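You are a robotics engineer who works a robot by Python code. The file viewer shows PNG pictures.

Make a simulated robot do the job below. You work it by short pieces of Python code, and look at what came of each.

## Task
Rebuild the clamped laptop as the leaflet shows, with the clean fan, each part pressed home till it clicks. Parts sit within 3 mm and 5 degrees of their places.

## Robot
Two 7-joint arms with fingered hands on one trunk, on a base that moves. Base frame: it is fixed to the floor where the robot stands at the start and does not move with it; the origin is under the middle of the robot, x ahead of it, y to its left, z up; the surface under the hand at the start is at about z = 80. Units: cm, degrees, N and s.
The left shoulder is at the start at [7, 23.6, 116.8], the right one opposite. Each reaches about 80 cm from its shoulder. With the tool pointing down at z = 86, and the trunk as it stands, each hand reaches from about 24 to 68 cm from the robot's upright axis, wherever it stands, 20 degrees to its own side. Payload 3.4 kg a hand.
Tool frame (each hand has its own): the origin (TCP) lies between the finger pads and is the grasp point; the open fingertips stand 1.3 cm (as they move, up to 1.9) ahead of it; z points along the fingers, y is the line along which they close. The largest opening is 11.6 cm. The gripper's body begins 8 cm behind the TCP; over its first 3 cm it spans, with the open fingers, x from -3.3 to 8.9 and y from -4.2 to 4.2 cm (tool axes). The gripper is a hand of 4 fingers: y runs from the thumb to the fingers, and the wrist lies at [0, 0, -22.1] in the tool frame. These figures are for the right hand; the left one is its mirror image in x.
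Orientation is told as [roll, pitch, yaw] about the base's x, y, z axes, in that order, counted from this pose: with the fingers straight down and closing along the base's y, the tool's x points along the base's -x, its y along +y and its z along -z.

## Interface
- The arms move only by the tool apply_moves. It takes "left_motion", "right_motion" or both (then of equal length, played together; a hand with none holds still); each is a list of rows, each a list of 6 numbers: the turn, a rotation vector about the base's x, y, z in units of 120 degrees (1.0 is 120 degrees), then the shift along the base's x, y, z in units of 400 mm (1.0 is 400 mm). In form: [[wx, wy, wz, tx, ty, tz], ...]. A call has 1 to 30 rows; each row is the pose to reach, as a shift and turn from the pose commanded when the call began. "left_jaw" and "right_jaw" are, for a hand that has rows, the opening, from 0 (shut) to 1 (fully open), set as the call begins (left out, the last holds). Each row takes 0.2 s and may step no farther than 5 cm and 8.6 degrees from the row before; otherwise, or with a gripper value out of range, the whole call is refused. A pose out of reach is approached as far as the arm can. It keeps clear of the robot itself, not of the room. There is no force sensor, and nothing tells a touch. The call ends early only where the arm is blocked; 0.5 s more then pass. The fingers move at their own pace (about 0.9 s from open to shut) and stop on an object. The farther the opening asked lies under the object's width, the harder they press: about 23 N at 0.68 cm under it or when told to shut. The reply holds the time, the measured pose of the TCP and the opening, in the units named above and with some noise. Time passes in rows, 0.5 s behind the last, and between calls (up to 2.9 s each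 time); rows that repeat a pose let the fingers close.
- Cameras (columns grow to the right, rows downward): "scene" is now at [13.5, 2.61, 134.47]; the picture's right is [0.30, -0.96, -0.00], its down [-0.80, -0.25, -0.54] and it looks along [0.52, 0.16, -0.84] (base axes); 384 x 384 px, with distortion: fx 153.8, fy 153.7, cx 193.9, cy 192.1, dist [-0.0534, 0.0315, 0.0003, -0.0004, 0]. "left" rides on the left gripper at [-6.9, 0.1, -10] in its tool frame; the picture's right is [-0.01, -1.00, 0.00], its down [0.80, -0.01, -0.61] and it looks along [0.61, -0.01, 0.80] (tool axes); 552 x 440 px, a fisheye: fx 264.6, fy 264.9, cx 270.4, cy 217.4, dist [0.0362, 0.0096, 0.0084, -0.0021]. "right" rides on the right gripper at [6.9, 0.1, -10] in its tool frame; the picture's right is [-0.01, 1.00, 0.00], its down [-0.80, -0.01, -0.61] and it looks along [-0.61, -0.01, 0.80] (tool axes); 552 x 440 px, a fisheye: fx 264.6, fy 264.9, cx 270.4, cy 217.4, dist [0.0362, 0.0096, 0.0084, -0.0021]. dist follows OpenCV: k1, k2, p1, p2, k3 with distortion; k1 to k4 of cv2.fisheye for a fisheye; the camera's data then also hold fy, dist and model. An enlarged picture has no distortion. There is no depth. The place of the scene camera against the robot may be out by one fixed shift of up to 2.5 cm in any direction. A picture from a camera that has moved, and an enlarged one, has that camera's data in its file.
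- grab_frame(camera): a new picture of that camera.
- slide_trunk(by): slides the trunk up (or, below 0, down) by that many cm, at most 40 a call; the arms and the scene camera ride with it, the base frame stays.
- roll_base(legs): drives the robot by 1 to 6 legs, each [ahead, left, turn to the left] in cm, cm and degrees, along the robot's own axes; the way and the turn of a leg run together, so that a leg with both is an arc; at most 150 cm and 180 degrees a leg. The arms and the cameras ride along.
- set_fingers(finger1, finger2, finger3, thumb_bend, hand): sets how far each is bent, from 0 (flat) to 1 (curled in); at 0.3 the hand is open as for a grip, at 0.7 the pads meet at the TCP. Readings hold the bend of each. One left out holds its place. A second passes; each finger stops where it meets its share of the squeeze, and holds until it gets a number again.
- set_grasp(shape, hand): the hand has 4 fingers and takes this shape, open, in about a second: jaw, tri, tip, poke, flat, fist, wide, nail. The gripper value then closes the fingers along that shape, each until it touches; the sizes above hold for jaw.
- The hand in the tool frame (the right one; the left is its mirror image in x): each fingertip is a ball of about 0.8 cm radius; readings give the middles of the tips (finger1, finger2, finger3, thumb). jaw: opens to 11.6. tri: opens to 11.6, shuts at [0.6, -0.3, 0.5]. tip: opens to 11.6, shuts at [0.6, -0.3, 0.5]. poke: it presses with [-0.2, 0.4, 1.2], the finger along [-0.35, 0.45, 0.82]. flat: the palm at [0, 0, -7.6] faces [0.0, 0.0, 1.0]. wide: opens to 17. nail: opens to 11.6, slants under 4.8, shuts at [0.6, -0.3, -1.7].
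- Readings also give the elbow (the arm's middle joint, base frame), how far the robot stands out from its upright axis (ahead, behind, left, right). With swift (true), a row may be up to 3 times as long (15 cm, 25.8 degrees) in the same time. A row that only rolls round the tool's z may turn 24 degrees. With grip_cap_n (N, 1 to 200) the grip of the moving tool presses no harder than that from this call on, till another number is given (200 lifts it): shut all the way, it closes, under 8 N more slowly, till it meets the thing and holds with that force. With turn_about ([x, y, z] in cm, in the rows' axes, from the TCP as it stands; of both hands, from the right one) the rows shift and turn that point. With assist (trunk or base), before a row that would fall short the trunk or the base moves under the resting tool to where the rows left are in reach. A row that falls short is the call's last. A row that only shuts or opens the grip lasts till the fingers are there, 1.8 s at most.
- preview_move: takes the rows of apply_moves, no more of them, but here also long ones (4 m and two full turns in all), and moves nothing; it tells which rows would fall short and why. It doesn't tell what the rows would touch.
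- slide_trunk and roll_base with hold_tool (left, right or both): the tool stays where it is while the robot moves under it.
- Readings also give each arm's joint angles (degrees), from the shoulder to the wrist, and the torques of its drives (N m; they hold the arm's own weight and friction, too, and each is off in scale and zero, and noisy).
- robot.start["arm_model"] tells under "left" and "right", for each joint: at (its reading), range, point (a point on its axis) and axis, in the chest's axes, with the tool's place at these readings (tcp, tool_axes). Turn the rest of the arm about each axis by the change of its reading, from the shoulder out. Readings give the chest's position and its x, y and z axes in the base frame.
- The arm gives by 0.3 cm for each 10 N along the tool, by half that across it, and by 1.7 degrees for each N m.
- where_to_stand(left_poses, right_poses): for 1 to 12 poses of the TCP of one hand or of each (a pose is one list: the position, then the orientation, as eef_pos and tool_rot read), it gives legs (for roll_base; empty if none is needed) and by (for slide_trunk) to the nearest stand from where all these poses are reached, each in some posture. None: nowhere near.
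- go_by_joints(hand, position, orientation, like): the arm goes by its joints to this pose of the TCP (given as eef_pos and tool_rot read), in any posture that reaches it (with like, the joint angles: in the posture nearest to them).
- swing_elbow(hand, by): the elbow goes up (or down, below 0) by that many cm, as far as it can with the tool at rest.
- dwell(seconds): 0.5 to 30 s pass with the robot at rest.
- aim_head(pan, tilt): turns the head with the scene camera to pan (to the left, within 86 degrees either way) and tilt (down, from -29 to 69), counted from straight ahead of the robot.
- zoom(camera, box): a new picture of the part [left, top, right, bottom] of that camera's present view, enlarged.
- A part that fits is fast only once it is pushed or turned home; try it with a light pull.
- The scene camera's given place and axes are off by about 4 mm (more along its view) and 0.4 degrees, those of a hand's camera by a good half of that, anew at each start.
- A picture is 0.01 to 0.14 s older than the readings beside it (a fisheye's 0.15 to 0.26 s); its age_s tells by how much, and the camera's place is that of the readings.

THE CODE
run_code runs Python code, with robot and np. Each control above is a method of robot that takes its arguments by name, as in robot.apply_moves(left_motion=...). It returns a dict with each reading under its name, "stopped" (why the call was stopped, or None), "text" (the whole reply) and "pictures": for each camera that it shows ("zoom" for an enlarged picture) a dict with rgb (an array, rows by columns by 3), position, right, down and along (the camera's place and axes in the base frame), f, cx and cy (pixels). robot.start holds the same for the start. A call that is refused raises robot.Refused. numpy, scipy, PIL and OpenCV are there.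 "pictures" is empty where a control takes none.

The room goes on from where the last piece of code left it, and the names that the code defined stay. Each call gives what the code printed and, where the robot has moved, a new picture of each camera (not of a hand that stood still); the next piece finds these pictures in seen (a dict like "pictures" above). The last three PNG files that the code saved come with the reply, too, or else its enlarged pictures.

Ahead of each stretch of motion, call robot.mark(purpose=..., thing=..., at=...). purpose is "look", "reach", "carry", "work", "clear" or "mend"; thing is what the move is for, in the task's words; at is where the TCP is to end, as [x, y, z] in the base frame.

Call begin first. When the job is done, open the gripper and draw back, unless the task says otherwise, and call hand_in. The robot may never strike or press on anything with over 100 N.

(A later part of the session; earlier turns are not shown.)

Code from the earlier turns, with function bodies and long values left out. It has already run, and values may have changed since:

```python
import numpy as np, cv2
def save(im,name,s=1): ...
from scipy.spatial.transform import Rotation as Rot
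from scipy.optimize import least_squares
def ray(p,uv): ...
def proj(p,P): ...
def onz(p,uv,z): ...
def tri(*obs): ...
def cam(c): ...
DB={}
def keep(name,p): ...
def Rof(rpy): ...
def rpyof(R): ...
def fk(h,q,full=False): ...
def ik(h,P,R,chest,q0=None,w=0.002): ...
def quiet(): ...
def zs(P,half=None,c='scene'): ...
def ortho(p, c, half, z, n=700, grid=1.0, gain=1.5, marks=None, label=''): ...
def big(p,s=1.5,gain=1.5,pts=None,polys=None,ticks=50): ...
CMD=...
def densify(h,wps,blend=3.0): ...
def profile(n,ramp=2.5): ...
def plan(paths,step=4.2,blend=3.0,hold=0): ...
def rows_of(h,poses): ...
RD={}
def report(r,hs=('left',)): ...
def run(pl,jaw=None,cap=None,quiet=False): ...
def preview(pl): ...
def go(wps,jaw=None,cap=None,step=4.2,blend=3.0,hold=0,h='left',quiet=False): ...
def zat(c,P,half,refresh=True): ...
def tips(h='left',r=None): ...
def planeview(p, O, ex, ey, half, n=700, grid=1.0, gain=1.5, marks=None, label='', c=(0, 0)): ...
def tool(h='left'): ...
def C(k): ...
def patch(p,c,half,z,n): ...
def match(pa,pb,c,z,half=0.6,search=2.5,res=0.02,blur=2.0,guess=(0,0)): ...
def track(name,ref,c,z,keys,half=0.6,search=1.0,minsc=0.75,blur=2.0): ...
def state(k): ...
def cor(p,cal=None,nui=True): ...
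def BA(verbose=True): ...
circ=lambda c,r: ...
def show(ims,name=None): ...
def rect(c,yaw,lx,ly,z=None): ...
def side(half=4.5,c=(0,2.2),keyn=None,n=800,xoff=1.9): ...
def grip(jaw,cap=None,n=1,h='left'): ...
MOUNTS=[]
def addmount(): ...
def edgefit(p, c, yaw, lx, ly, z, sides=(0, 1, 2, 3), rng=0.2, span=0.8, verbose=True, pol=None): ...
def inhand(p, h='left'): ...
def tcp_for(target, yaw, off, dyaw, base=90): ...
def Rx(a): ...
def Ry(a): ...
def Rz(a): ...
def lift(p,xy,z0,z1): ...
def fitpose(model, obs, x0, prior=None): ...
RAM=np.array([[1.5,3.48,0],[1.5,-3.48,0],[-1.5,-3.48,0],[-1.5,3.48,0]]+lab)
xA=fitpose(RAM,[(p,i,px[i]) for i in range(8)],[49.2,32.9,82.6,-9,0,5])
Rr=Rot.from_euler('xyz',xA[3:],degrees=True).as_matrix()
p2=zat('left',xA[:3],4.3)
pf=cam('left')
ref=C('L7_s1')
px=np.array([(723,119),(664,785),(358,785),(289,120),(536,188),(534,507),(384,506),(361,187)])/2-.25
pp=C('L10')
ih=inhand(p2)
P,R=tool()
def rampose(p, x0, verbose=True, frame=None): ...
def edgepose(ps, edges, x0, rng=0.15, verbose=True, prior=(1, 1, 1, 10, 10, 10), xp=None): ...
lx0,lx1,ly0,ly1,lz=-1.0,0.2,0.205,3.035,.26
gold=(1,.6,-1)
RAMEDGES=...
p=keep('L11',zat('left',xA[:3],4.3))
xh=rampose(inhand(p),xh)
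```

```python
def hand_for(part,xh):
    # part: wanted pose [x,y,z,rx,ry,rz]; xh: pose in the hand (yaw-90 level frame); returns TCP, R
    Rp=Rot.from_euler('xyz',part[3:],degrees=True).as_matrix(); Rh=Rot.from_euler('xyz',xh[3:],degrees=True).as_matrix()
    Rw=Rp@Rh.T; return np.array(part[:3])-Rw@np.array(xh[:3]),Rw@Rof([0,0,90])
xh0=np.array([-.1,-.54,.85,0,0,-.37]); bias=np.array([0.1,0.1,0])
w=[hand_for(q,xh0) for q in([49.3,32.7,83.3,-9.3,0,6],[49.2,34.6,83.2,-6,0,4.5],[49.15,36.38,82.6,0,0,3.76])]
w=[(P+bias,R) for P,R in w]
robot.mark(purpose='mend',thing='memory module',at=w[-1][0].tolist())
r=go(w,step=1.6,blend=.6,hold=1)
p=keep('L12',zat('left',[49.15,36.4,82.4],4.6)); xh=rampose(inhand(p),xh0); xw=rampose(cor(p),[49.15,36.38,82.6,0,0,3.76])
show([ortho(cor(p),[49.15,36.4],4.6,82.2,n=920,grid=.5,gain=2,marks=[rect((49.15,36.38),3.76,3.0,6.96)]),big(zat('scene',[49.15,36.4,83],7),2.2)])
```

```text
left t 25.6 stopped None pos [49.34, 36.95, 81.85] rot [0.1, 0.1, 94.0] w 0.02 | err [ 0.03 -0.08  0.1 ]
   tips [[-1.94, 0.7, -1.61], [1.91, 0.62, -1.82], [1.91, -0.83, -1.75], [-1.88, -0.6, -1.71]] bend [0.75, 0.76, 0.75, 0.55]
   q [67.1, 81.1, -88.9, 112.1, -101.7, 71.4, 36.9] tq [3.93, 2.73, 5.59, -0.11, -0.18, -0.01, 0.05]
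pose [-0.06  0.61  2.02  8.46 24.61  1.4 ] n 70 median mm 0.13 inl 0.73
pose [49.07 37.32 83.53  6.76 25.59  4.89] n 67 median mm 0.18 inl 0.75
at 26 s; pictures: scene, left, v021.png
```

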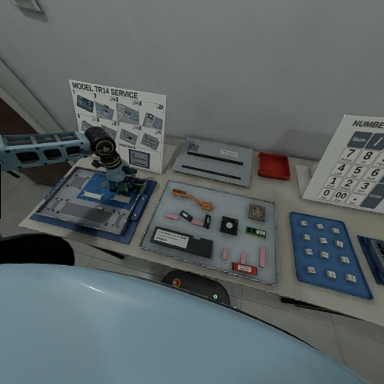

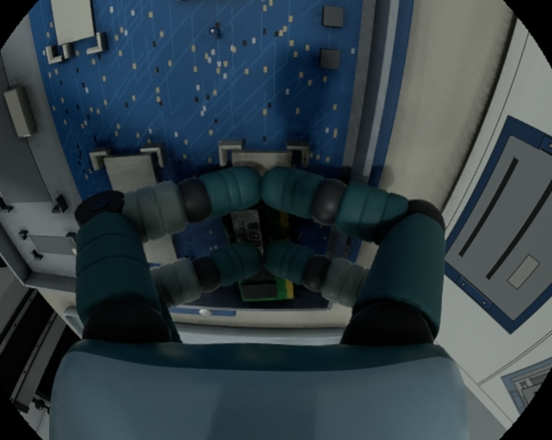

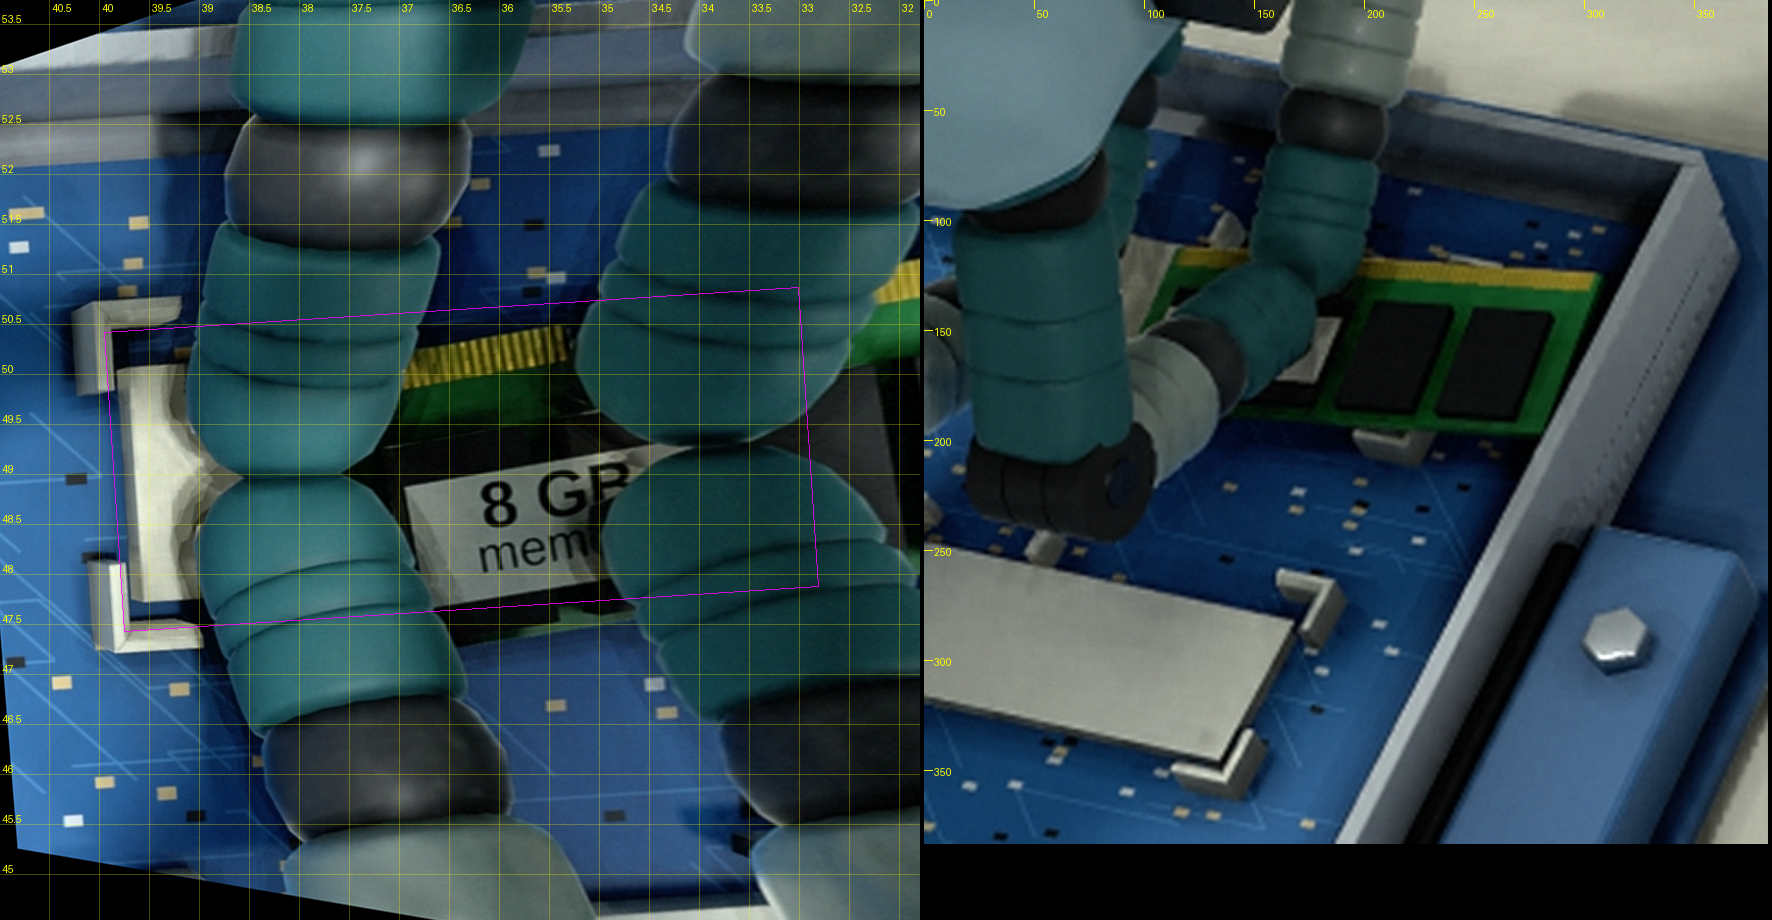

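```python
robot.mark(purpose='mend',thing='memory module',at=[49.2,34.0,85.6])
r=go([([49.3,36.8,83.6],None),([49.2,33.9,85.6],[0,0,97])],step=2,blend=1.2)
r=robot.set_grasp(shape='jaw',hand='left'); report(r)
p=keep('L13',zat('left',[49.15,34.2,82.3],5.2))
show([big(p,1.7,2),ortho(cor(p),[49.15,35],5,82.25,n=920,grid=.5,gain=2)])
```

```text
left t 27.0 stopped None pos [49.14, 33.86, 85.72] rot [0.0, -0.2, 97.0] w 0.02 | err [-0.06 -0.04  0.12]
   tips [[-1.87, 0.61, -1.65], [1.83, 0.61, -1.92], [1.91, -0.58, -1.67], [-1.88, -0.63, -1.8]] bend [0.76, 0.76, 0.76, 0.55]
   q [69.9, 80.5, -85.4, 118.2, -100.5, 78.2, 45.7] tq [5.38, 1.52, 6.78, 0.3, -0.07, 0.1, 0.02]
left t 27.9 stopped None pos [49.15, 33.86, 85.71] rot [0.1, -0.1, 97.0] w 11.18 | err [-0.05 -0.04  0.11]
   tips [[-1.93, 5.98, 0.62], [1.9, 5.99, 0.67], [1.96, -5.94, 0.62], [-1.91, -6.24, 0.51]] bend [0.34, 0.34, 0.34, 0.31]
   q [69.9, 80.5, -85.4, 118.1, -100.4, 78.2, 45.6] tq [4.87, 2.1, 6.8, -0.18, -0.09, 0.03, 0.05]
at 28 s; pictures: scene, left, v022.png
```

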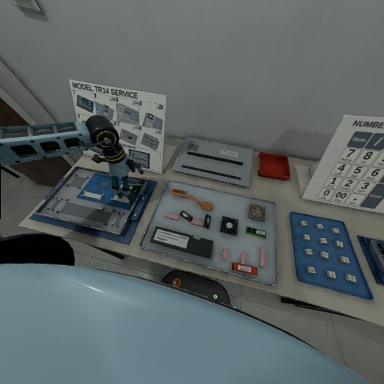

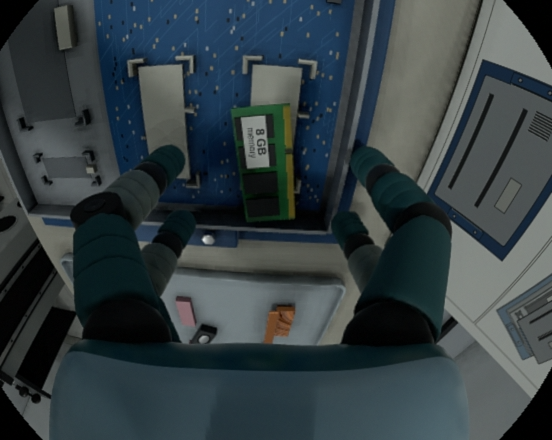

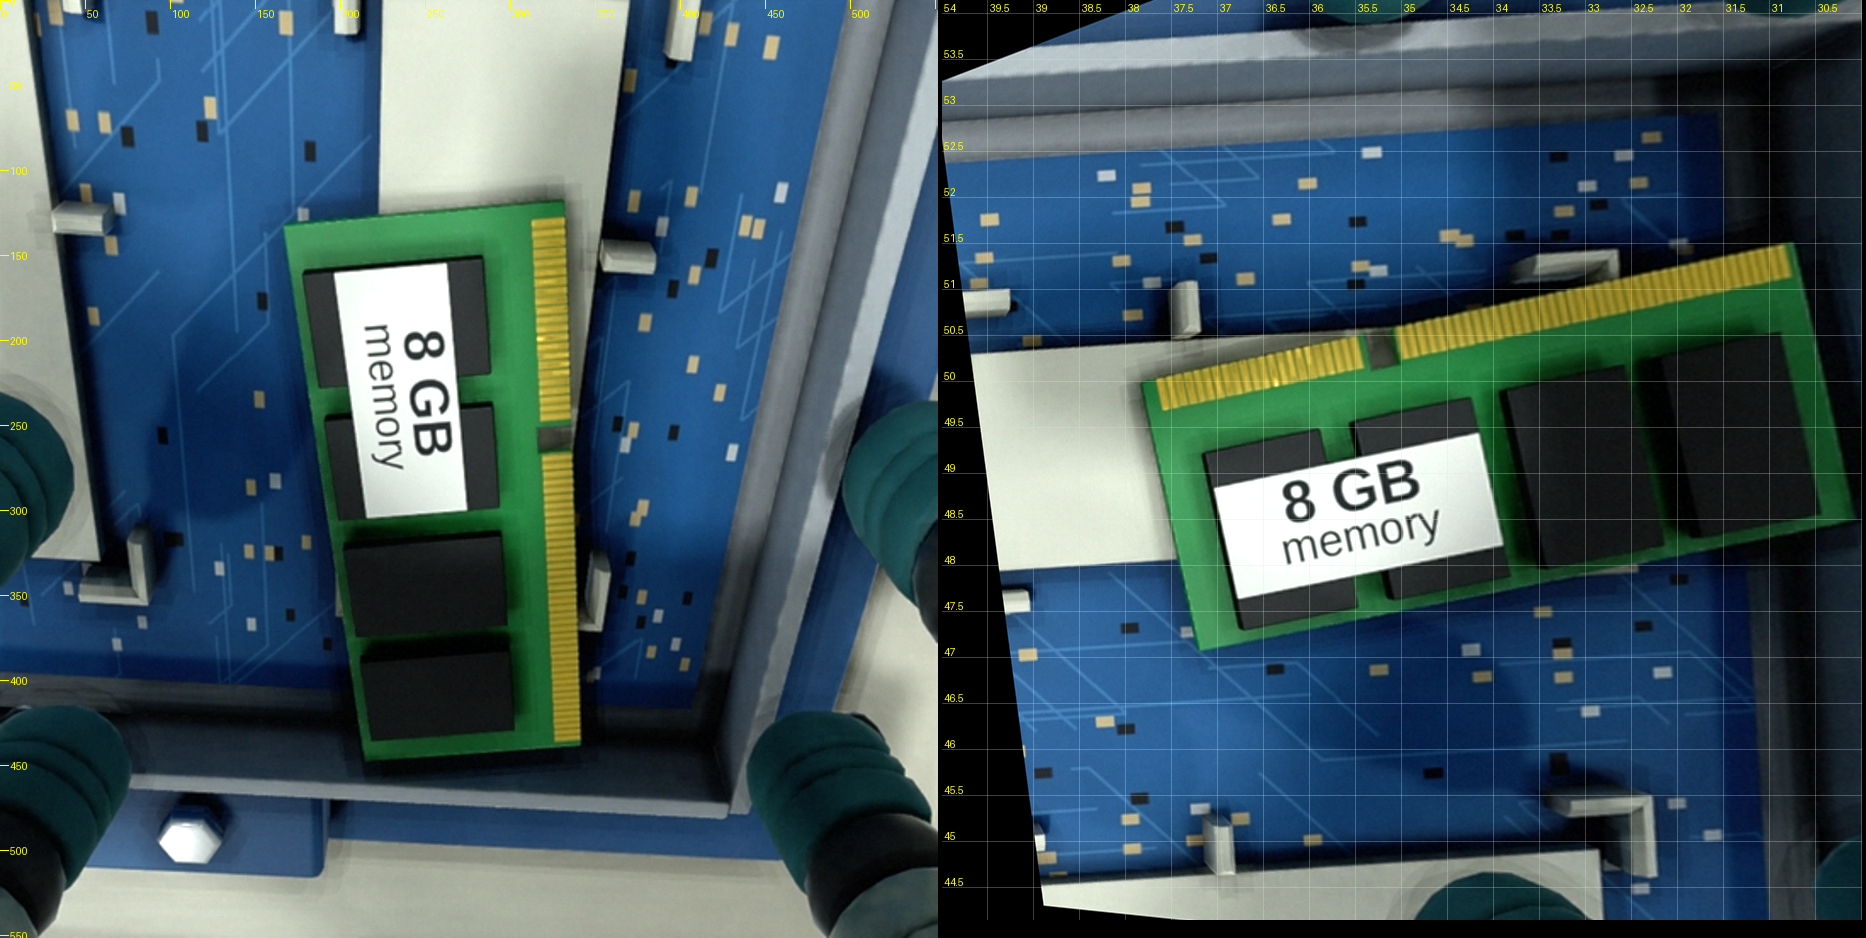

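```python
pp=C('L13')
for c,rf in (((51.6,37.9),ref),((46.7,33.6),ref),((51.6,35.4),ref)):
    X,sc=match(rf,pp,c,81.7,.5,.8); print(c,X[:2]-c,round(sc,2))
px=np.array([(565,205),(580,744),(366,761),(285,231),(447,263),(467,510),(367,518),(334,273)])/1.7-.2
xA=fitpose(RAM,[(pp,i,px[i]) for i in range(8)],[49.2,34,82.3,-4,0,12]); xA=rampose(pp,xA)
Rr=Rot.from_euler('xyz',xA[3:],degrees=True).as_matrix()
for sx in(1,-1):
    for sy in(1,-1): print(sx,sy,xA[:3]+Rr@np.array([sx*2.3,-.3+sy*1.9,.25]))
```

```text
(51.6, 37.9) [ 0.2  -0.09] 0.81
(46.7, 33.6) [ 0.18 -0.07] 0.6
(51.6, 35.4) [ 0.19 -0.1 ] 0.78
pose [49.27 34.05 82.32 -3.72  1.49 11.82] +- [0.01 0.03 0.06 0.58 0.84 0.16] rms mm 0.08
pose [49.26 34.1  82.42 -3.25  1.93 11.83] n 175 median mm 0.04 inl 1.00
1 1 [51.18 36.15 82.5 ]
1 -1 [51.97 32.44 82.72]
-1 1 [46.68 35.21 82.66]
-1 -1 [47.47 31.5  82.87]
at 28 s; pictures: none, as the robot has not moved
```

```python
def posed(p,P,R):
    m=np.mean(MOUNTS,0); pos=np.array([-6.92,0.13,-10.02]); Rc=Rot.from_rotvec(m[3:]).as_matrix()
    q=dict(p); q['position']=P+R@pos; q['right'],q['down'],q['along']=(R@Rc).T; q['cam']='left'; q.pop('done',None)
    return cor(q,nui=False)
def cmdpic(p): return posed(p,*CMD['left'])
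xc=rampose(cmdpic(DB['L13']),xA)
xc[3:5]=[-3.5,0.5]
Pg,Rg=hand_for(xc,[-.1,.3,-.75,0,0,0]); print(Pg,rpyof(Rg))
robot.mark(purpose='mend',thing='memory module',at=Pg.tolist())
r=go([(Pg+[0,0,1.2],Rg)],jaw=3.8,step=.8,hold=2)
p=keep('L14',zat('left',xA[:3],5)); xh=rampose(inhand(p),[-.1,.3,-1.9,0,0,0])
show([big(p,1.6,2.2),big(zat('scene',[49.2,34,83.6],7),2.2)])
```

```text
pose [49.17 34.08 82.33 -3.35  2.18 11.86] n 175 median mm 0.04 inl 1.00
[49.32 33.85 83.1 ] [  0.5    3.5  101.89]
left t 29.9 stopped None pos [49.27, 33.76, 84.32] rot [0.3, 3.6, 102.0] w 3.64 | err [-0.05 -0.09  0.02]
   tips [[-1.97, 2.68, 0.53], [1.91, 2.7, 0.49], [1.8, -2.69, 0.49], [-1.94, -2.7, 0.46]] bend [0.57, 0.57, 0.57, 0.57]
   q [68.0, 81.0, -85.7, 116.2, -98.3, 73.5, 47.6] tq [4.73, 2.28, 6.89, 0.15, -0.06, 0.01, 0.04]
pose [-0.09  0.46 -1.91  0.35  1.42 -0.02] n 175 median mm 0.04 inl 1.00
at 30 s; pictures: scene, left, v023.png
```

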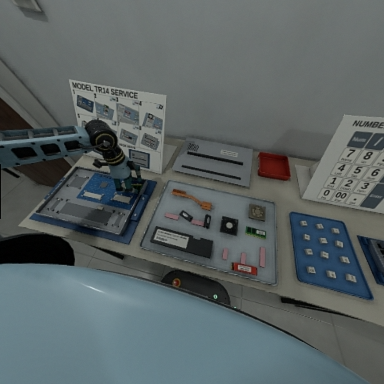

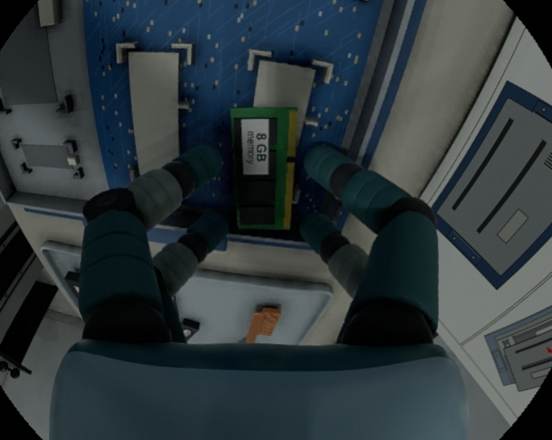

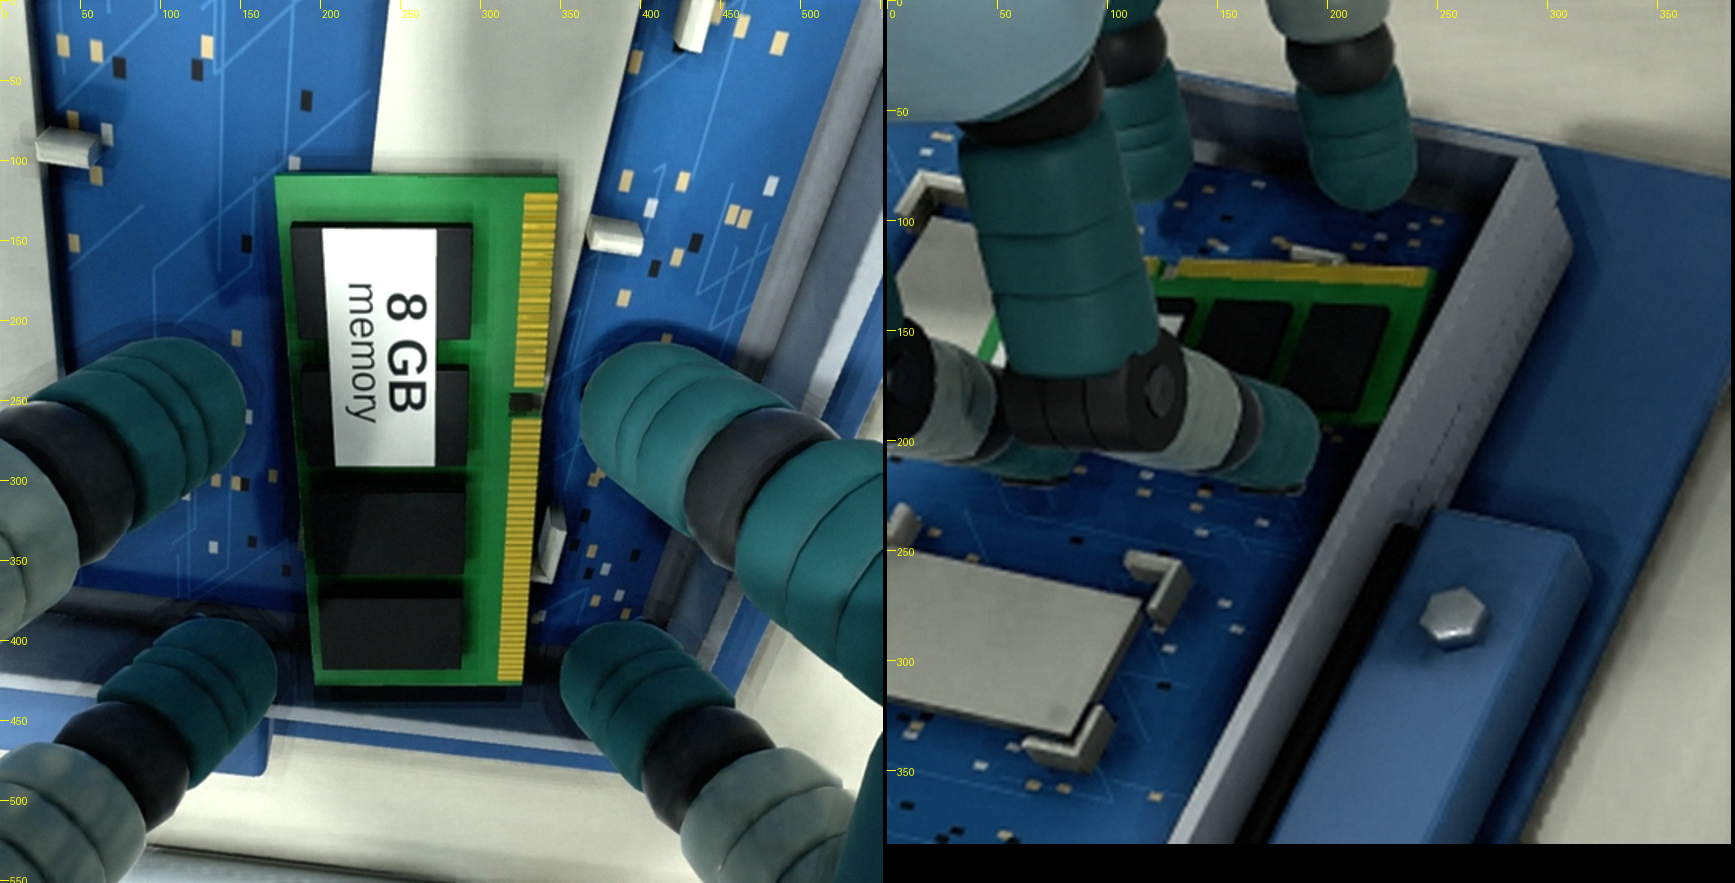

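```python
r=go([(Pg+[0,0.1,0.0],Rg)],jaw=3.25,step=.5,hold=2)
p=keep('L15',zat('left',xA[:3],5)); xh=rampose(inhand(p),[-.1,.4,-.85,0,1,0])
show([big(p,1.6,2.2),big(zat('scene',[49.2,34,83.0],7),2.2)])
```

```text
left t 31.3 stopped None pos [49.34, 33.9, 83.46] rot [0.1, 3.2, 102.1] w 3.22 | err [ 0.02 -0.05  0.36]
   tips [[-1.86, 2.39, 0.4], [1.94, 2.37, 0.34], [1.88, -2.41, 0.49], [-1.88, -2.37, 0.4]] bend [0.59, 0.59, 0.59, 0.59]
   q [67.0, 80.4, -86.3, 115.4, -99.6, 72.2, 47.8] tq [3.54, 0.71, 3.67, 0.59, 0.13, -0.24, 0.05]
pose [-0.13  0.33 -1.    0.11  1.93 -0.03] n 175 median mm 0.04 inl 1.00
at 31 s; pictures: scene, left, v024.png
```

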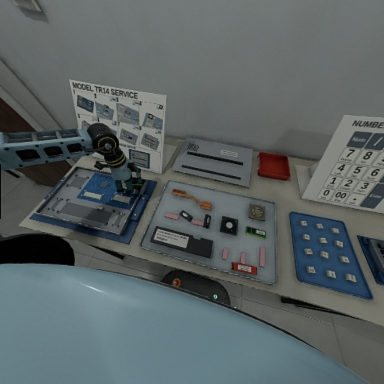

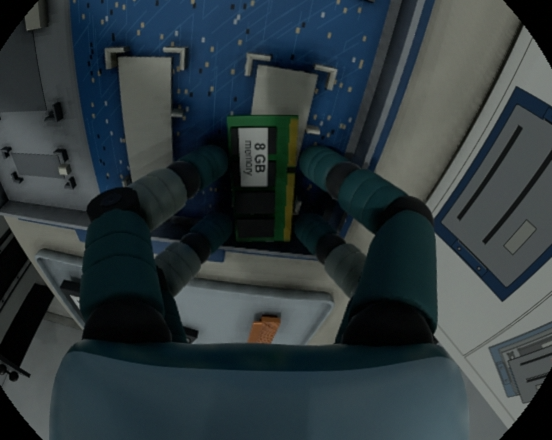

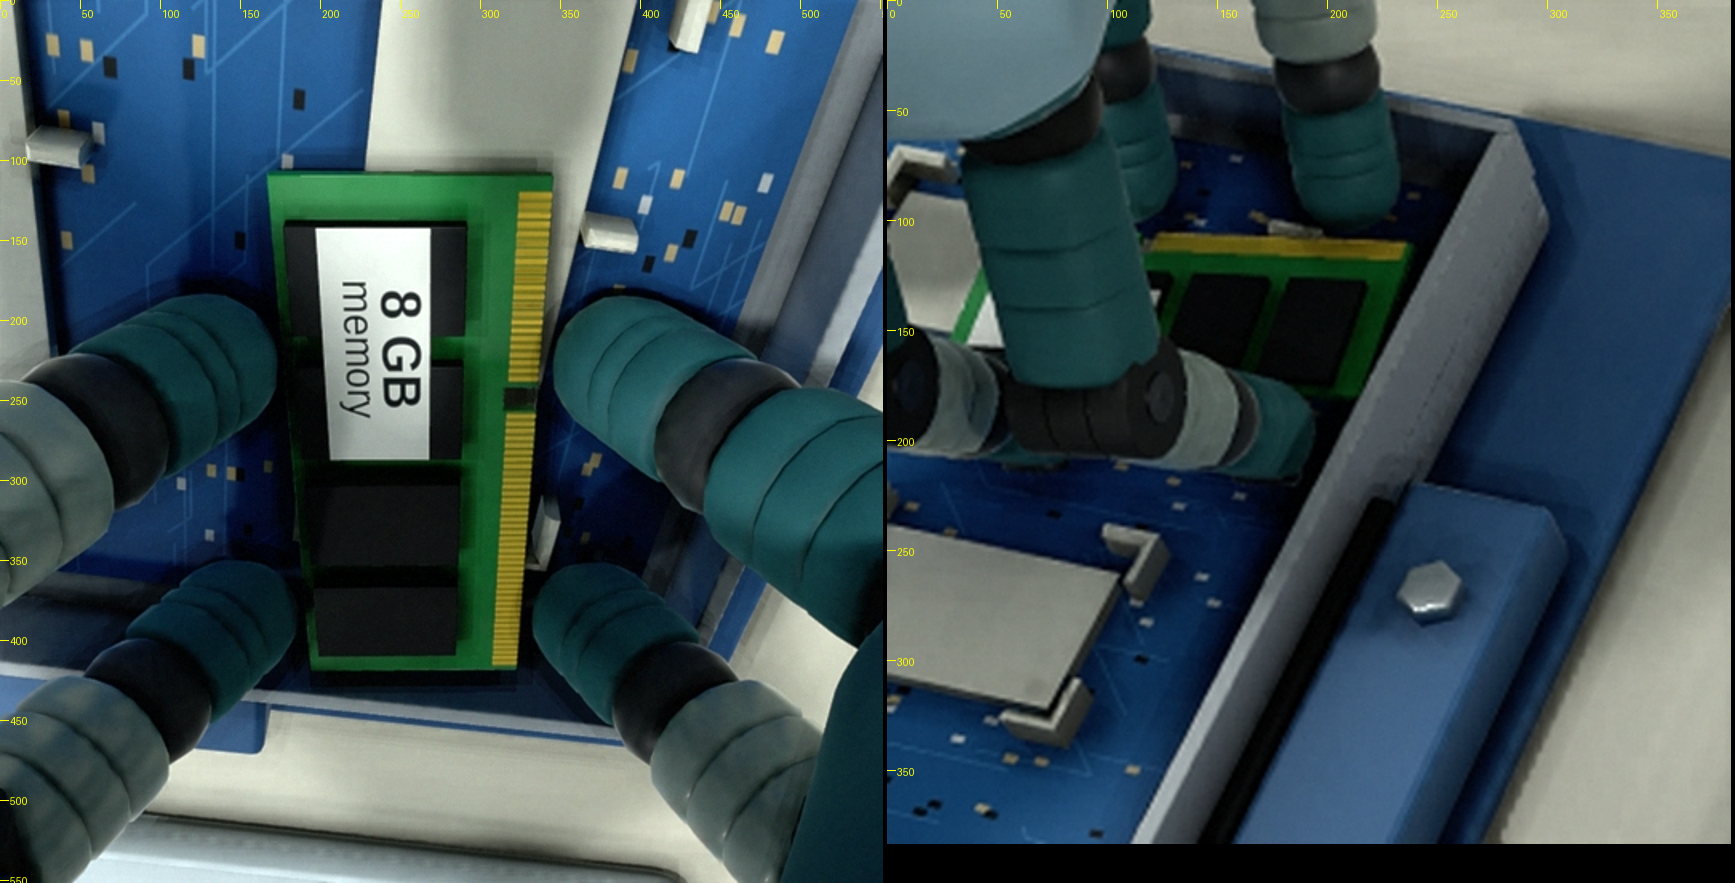

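```python
ZB=81.68
def gray(p): return cv2.cvtColor(np.ascontiguousarray(p['rgb']),cv2.COLOR_RGB2GRAY).astype(np.float32)
def inside(p,c,z,half):
    uv=proj(p,[[c[0]+a*half,c[1]+b*half,z] for a in(-1,1) for b in(-1,1)]); H,W=p['rgb'].shape[:2]
    front=(np.array([c[0],c[1],z])-p['position'])@p['along']>0
    return front and uv.min()>2 and uv[:,0].max()<W-3 and uv[:,1].max()<H-3
REFS=[C('L0_ram'),C('L0_cpu')]
# patches of bare board (blue all over)
PATCH=[]
for x in np.arange(39.5,52.5,.8):
    for y in np.arange(31.5,55,.8):
        for rf in REFS:
            if not inside(rf,(x,y),ZB,.6): continue
            g=np.linspace(-.62,.62,9); uv=proj(rf,[[x+a,y+b,ZB] for a in g for b in g]).round().astype(int).clip(0,551)
            col=rf['rgb'][uv[:,1],uv[:,0]].astype(float); blue=(col[:,2]>col[:,0]*1.5)&(col[:,2]>col[:,1]*1.15)
            T=patch(rf,(x,y),.5,ZB,40)
            if blue.mean()>.88 and cv2.GaussianBlur(T,(0,0),1.5).std()>4.5: PATCH.append(((x,y),rf))
            break
print(len(PATCH))
def locate(ps,verbose=True,search=.6):
    # ps: pictures posed by the command; returns true-minus-command shift of the camera (x,y,z) and yaw
    if isinstance(ps,dict): ps=[ps]
    A=[];Dr=[]; o=ps[0]['position']
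    for p in ps:
      for c,rf in PATCH:
        if not inside(p,c,ZB,.7): continue
        X,sc=match(rf,p,c,ZB,.5,search,res=.025,blur=1.5)
        if sc>.8: A.append([c[0],c[1],ZB]); Dr.append(X-o)
    A=np.array(A);Dr=np.array(Dr)
    if len(A)<3: print('locate: too few',len(A)); return None
    def e(x):
        d=Dr@Rz(x[3]).T; oo=o+x[:3]; return ((oo+d*((ZB-oo[2])/d[:,2])[:,None])-A)[:,:2].ravel()
    s=least_squares(lambda x:np.r_[e(x)/.015,x[2]/.3,x[3]/.4],np.zeros(4),loss='cauchy'); ee=np.linalg.norm(e(s.x).reshape(-1,2),axis=1)
    Pc=CMD['left'][0]; dT=o+s.x[:3]+Rz(s.x[3])@(Pc-o)-Pc
    if verbose: print('TCP true-cmd',dT,'yaw %.2f'%s.x[3],'n',len(A),'inl',int((ee<.04).sum()))
    return np.r_[dT,s.x[3]]
def wide(box=(110,0,430,300)):
    z=robot.zoom(camera='left',box=list(box))['pictures']['zoom']; z['cam']='left'; return z
d=locate(cmdpic(wide()))
def truepic(p,d): return posed(p,CMD['left'][0]+d[:3],Rz(d[3])@CMD['left'][1])
xt=rampose(truepic(DB['L15'],d),xA)
```

```text
165
TCP true-cmd [-0.04  0.    0.29] yaw 0.12 n 33 inl 31
pose [49.09 34.19 82.37 -3.41  2.37 11.83] n 175 median mm 0.04 inl 1.00
at 31 s; pictures: 191_zoom.png
```

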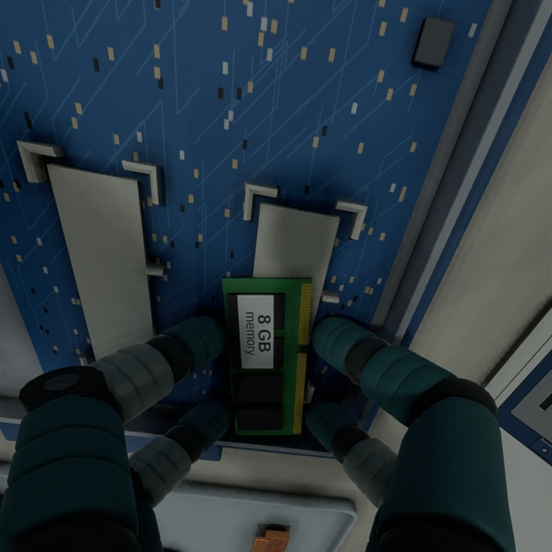

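```python
r=grip(0,cap=3,n=2)
p=keep('L16',zat('left',xA[:3],5)); xh=rampose(inhand(p),xh)
show([big(p,1.6,2.2)])
```

```text
left t 32.6 stopped None pos [49.37, 33.86, 83.44] rot [0.2, 3.3, 101.9] w 2.75 | err [ 0.05 -0.09  0.34]
   tips [[-1.85, 2.01, 0.46], [1.97, 2.13, 0.47], [1.88, -2.09, 0.35], [-1.87, -2.06, 0.48]] bend [0.62, 0.61, 0.62, 0.6]
   q [66.9, 80.4, -86.2, 115.3, -99.3, 72.1, 47.5] tq [3.63, 2.4, 3.72, -0.28, 0.1, 0.45, -0.05]
pose [-0.09  0.38 -0.96  0.19  1.83 -0.8 ] n 167 median mm 0.04 inl 0.96
at 33 s; pictures: scene, left, v025.png
```

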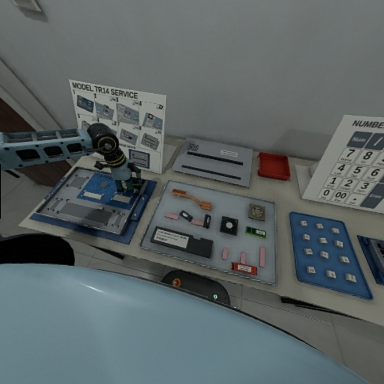

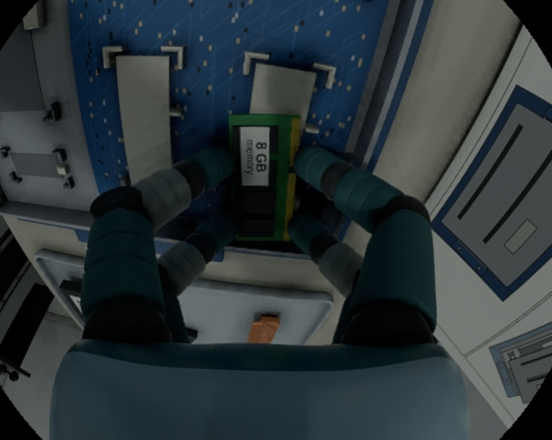

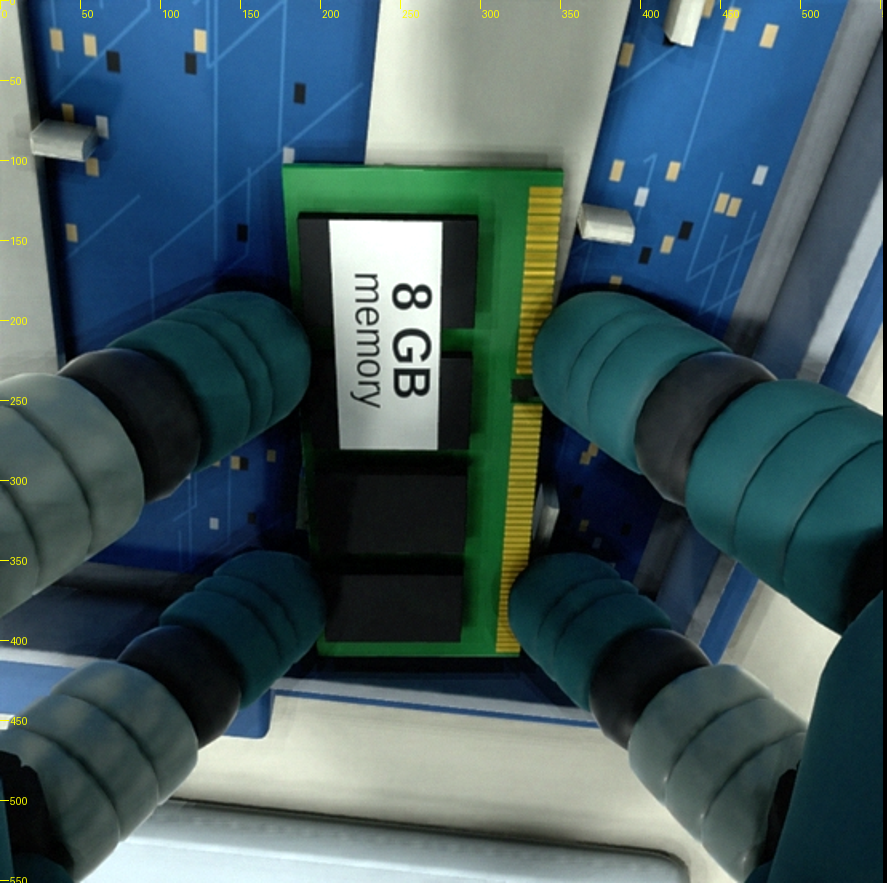

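```python
xh0=np.array([-.09,.38,-1.02,0,1.0,-.6])
w=[hand_for(q,xh0) for q in([49.1,34.2,82.9,-3,1.4,11],[49.15,36.38,82.62,0,0,3.76])]
w=[(P+[.03,.05,0],R) for P,R in w]
robot.mark(purpose='mend',thing='memory module',at=w[-1][0].tolist())
r=go(w,step=1.5,blend=.5,hold=1)
p=keep('L17',zat('left',[49.15,36.4,82.4],4.8)); xh=rampose(inhand(p),xh0); d=locate(cmdpic(wide()))
tp=truepic(p,d); xw=rampose(tp,[49.15,36.38,82.6,0,0,3.76])
show([ortho(tp,[49.15,36.4],4.6,82.2,n=920,grid=.5,gain=2,marks=[rect((49.15,36.38),3.76,3.0,6.96)])])
```

```text
left t 34.5 stopped None pos [49.06, 35.72, 83.77] rot [-0.7, 0.1, 94.2] w 0.64 | err [-0.22 -0.34  0.13]
   tips [[-1.91, 1.39, 0.54], [1.9, 1.44, 0.52], [1.9, -1.85, 0.52], [-1.8, -0.45, 0.39]] bend [0.66, 0.65, 0.63, 0.7]
   q [67.2, 81.9, -85.8, 115.5, -101.4, 74.2, 39.2] tq [4.0, 3.06, 5.6, -1.09, -0.7, 0.15, -0.01]
pose [-0.19  0.67 -0.49 -1.46  1.38 -3.89] n 90 median mm 0.22 inl 0.63
TCP true-cmd [-0.1  -0.17  0.24] yaw -0.15 n 55 inl 53
pose [49.09 37.1  83.4  16.13 15.2   9.11] n 81 median mm 0.31 inl 0.48
at 35 s; pictures: scene, left, v026.png
```

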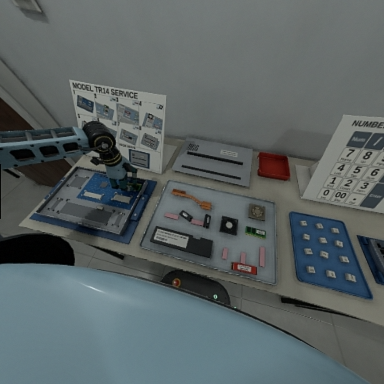

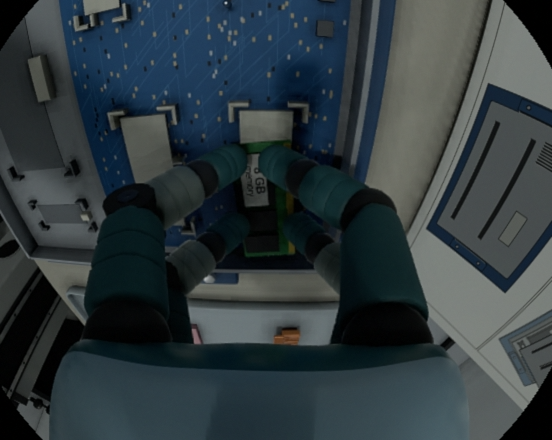

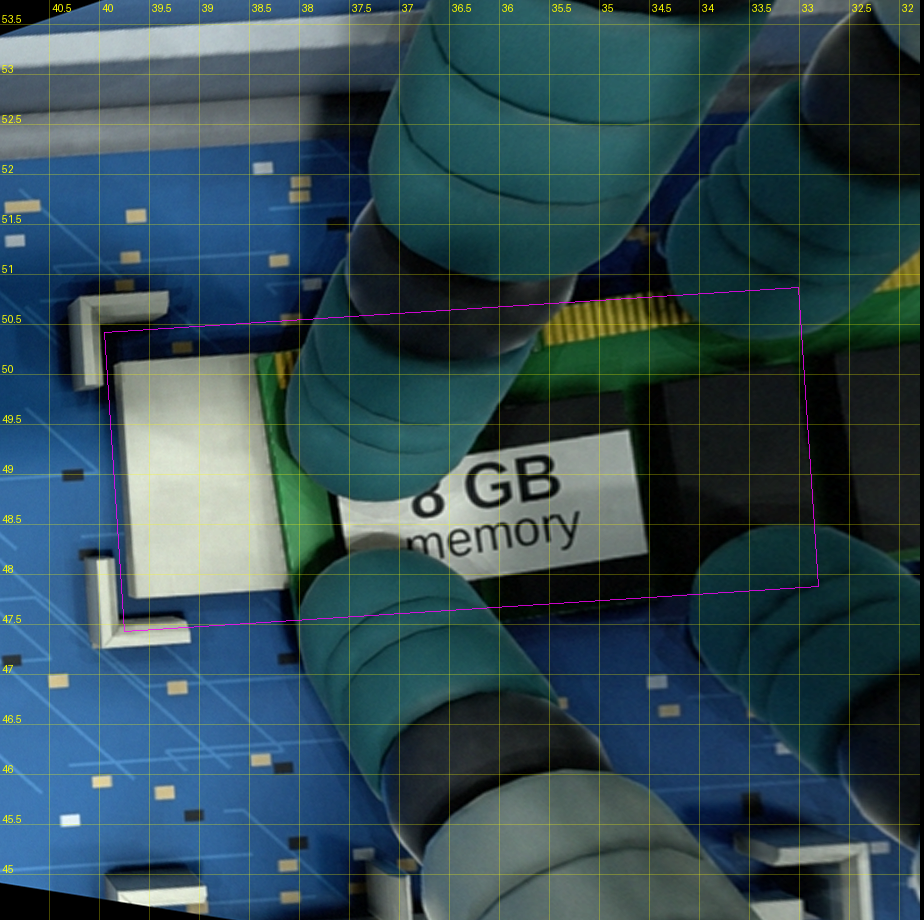

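```python
robot.mark(purpose='mend',thing='memory module',at=[48.8,34.8,85.6])
P0=CMD['left'][0]
r=go([(P0+[-.1,-.2,1.2],None),([48.85,34.8,85.6],[0,0,97])],step=1.2,blend=.6,quiet=True)
r=robot.set_grasp(shape='nail',hand='left'); report(r)
p=keep('L18',zat('left',[49.15,34.8,82.3],5.2)); d=locate(cmdpic(wide())); tp=truepic(p,d)
show([big(p,1.7,2),ortho(tp,[49.15,35.5],5,82.25,n=920,grid=.5,gain=2)])
```

```text
left t 37.0 stopped None pos [48.79, 34.78, 85.68] rot [0.1, 0.1, 96.9] w 11.55 | err [-0.06 -0.02  0.08]
   tips [[-1.83, 6.32, 0.6], [1.87, 6.18, 0.59], [1.91, -6.33, 0.59], [-1.78, -6.47, 0.47]] bend [0.32, 0.32, 0.32, 0.28]
   q [68.5, 81.9, -84.1, 118.0, -99.9, 77.9, 43.9] tq [4.13, 2.24, 6.95, -0.2, -0.13, 0.01, 0.01]
TCP true-cmd [-0.04 -0.01  0.04] yaw -0.05 n 75 inl 74
at 37 s; pictures: scene, left, v027.png
```

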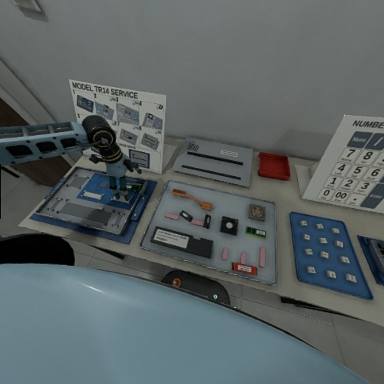

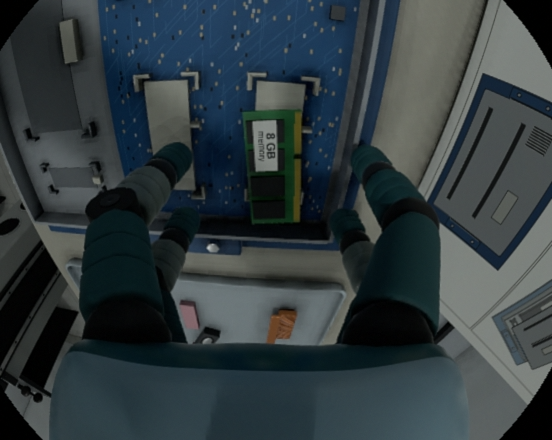

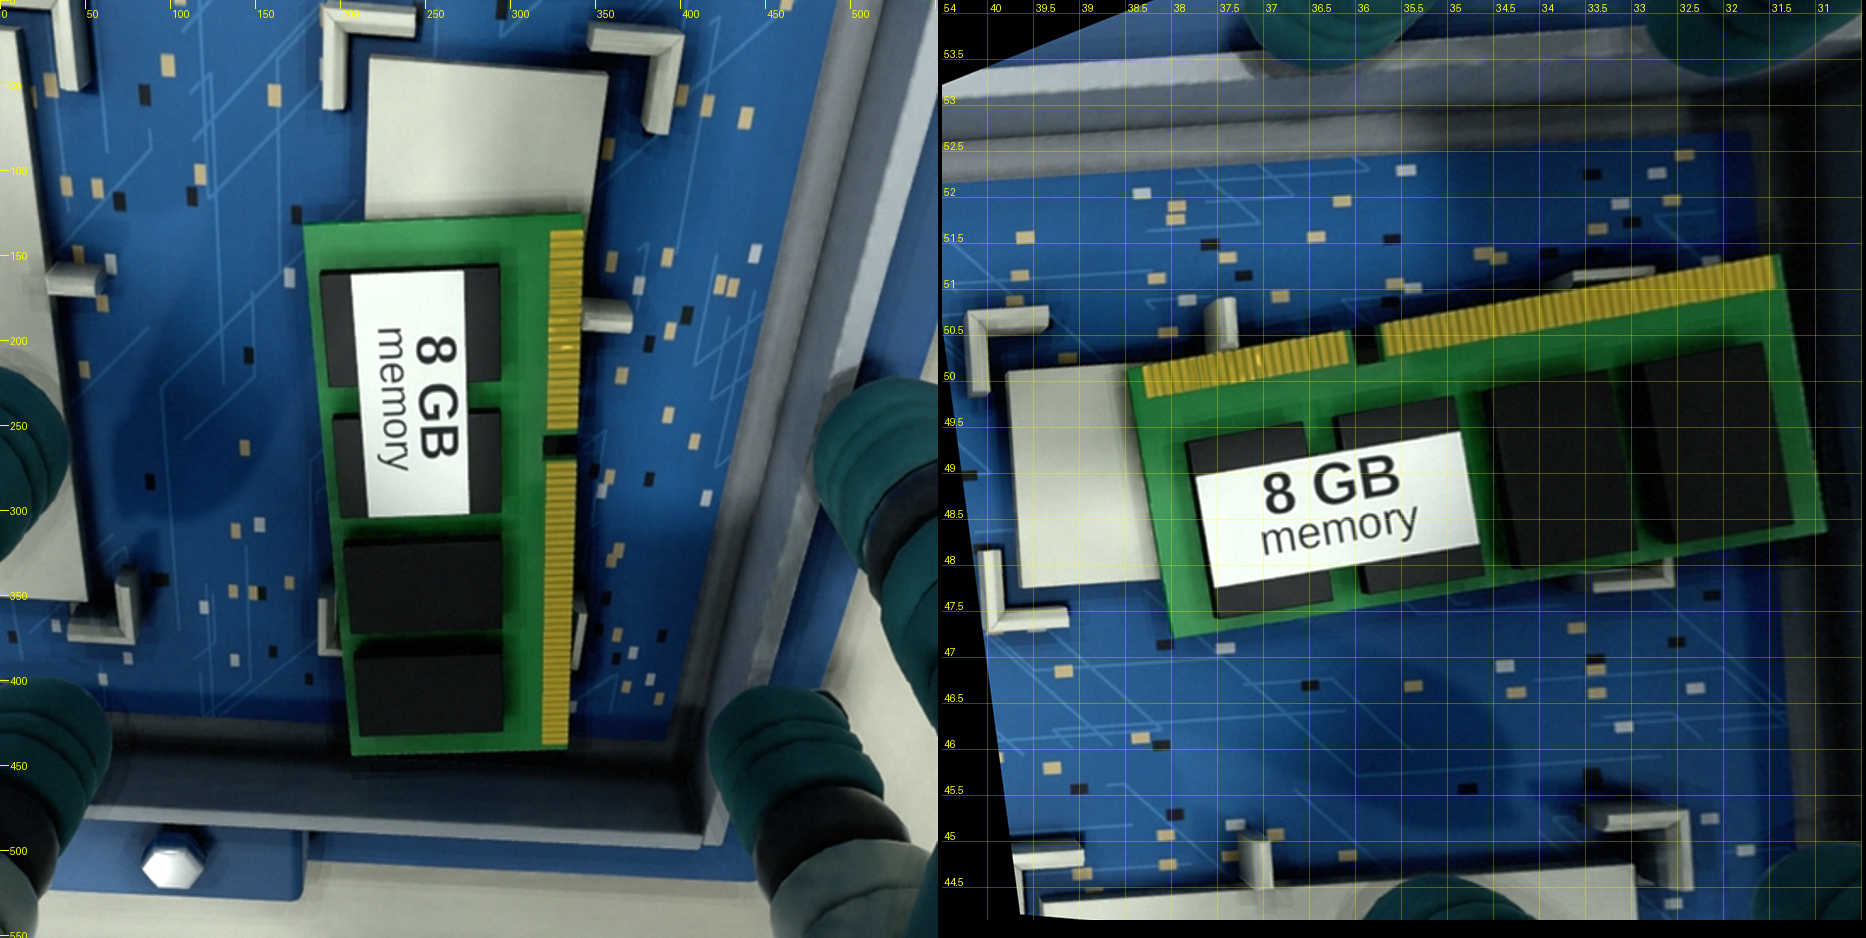

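```python
px=np.array([(583,219),(568,748),(351,755),(304,229),(463,270),(469,513),(368,517),(351,274)])/1.7-.2
xA=fitpose(RAM,[(tp,i,px[i]) for i in range(8)],[49.2,34.7,82.3,-4,0,10]); xA=rampose(tp,xA)
CHIPGRIP=[.27,0,.54,0,0,0]
xc=xA.copy(); xc[4]*=.7
Pg,Rg=hand_for(xc,CHIPGRIP); print(Pg,rpyof(Rg))
robot.mark(purpose='mend',thing='memory module',at=Pg.tolist())
r=go([(Pg+[0.04,0.04,.75],Rg)],jaw=1.95,step=.9,hold=2)
p=keep('L19',zat('left',xA[:3],4.5)); xh=rampose(inhand(p),[.27,0,-.25,0,0,0])
show([big(p,1.6,2.2),big(zat('scene',[49.2,34.7,83.0],6),2.2)])
```

```text
pose [49.27 34.72 82.22 -3.42 -0.11  9.64] +- [0.01 0.03 0.06 0.57 0.81 0.16] rms mm 0.09
pose [49.26 34.79 82.36 -2.55  1.06  9.64] n 175 median mm 0.04 inl 1.00
[48.99 34.72 81.82] [ 0.74  2.55 99.67]
left t 39.2 stopped None pos [49.06, 34.55, 82.74] rot [0.9, 2.5, 99.7] w 2.78 | err [ 0.03 -0.21  0.17]
   tips [[-1.96, 2.05, -1.87], [2.02, 2.06, -1.97], [1.86, -3.2, -0.79], [-2.01, -1.61, -1.8]] bend [0.66, 0.66, 0.55, 0.48]
   q [65.2, 80.6, -85.6, 114.4, -99.7, 72.3, 44.4] tq [5.27, 2.81, 6.57, -0.11, -0.01, 0.1, 0.05]
pose [ 0.3   0.05 -0.29 -0.22 -0.24 -0.02] n 157 median mm 0.04 inl 0.98
at 39 s; pictures: scene, left, v028.png
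```

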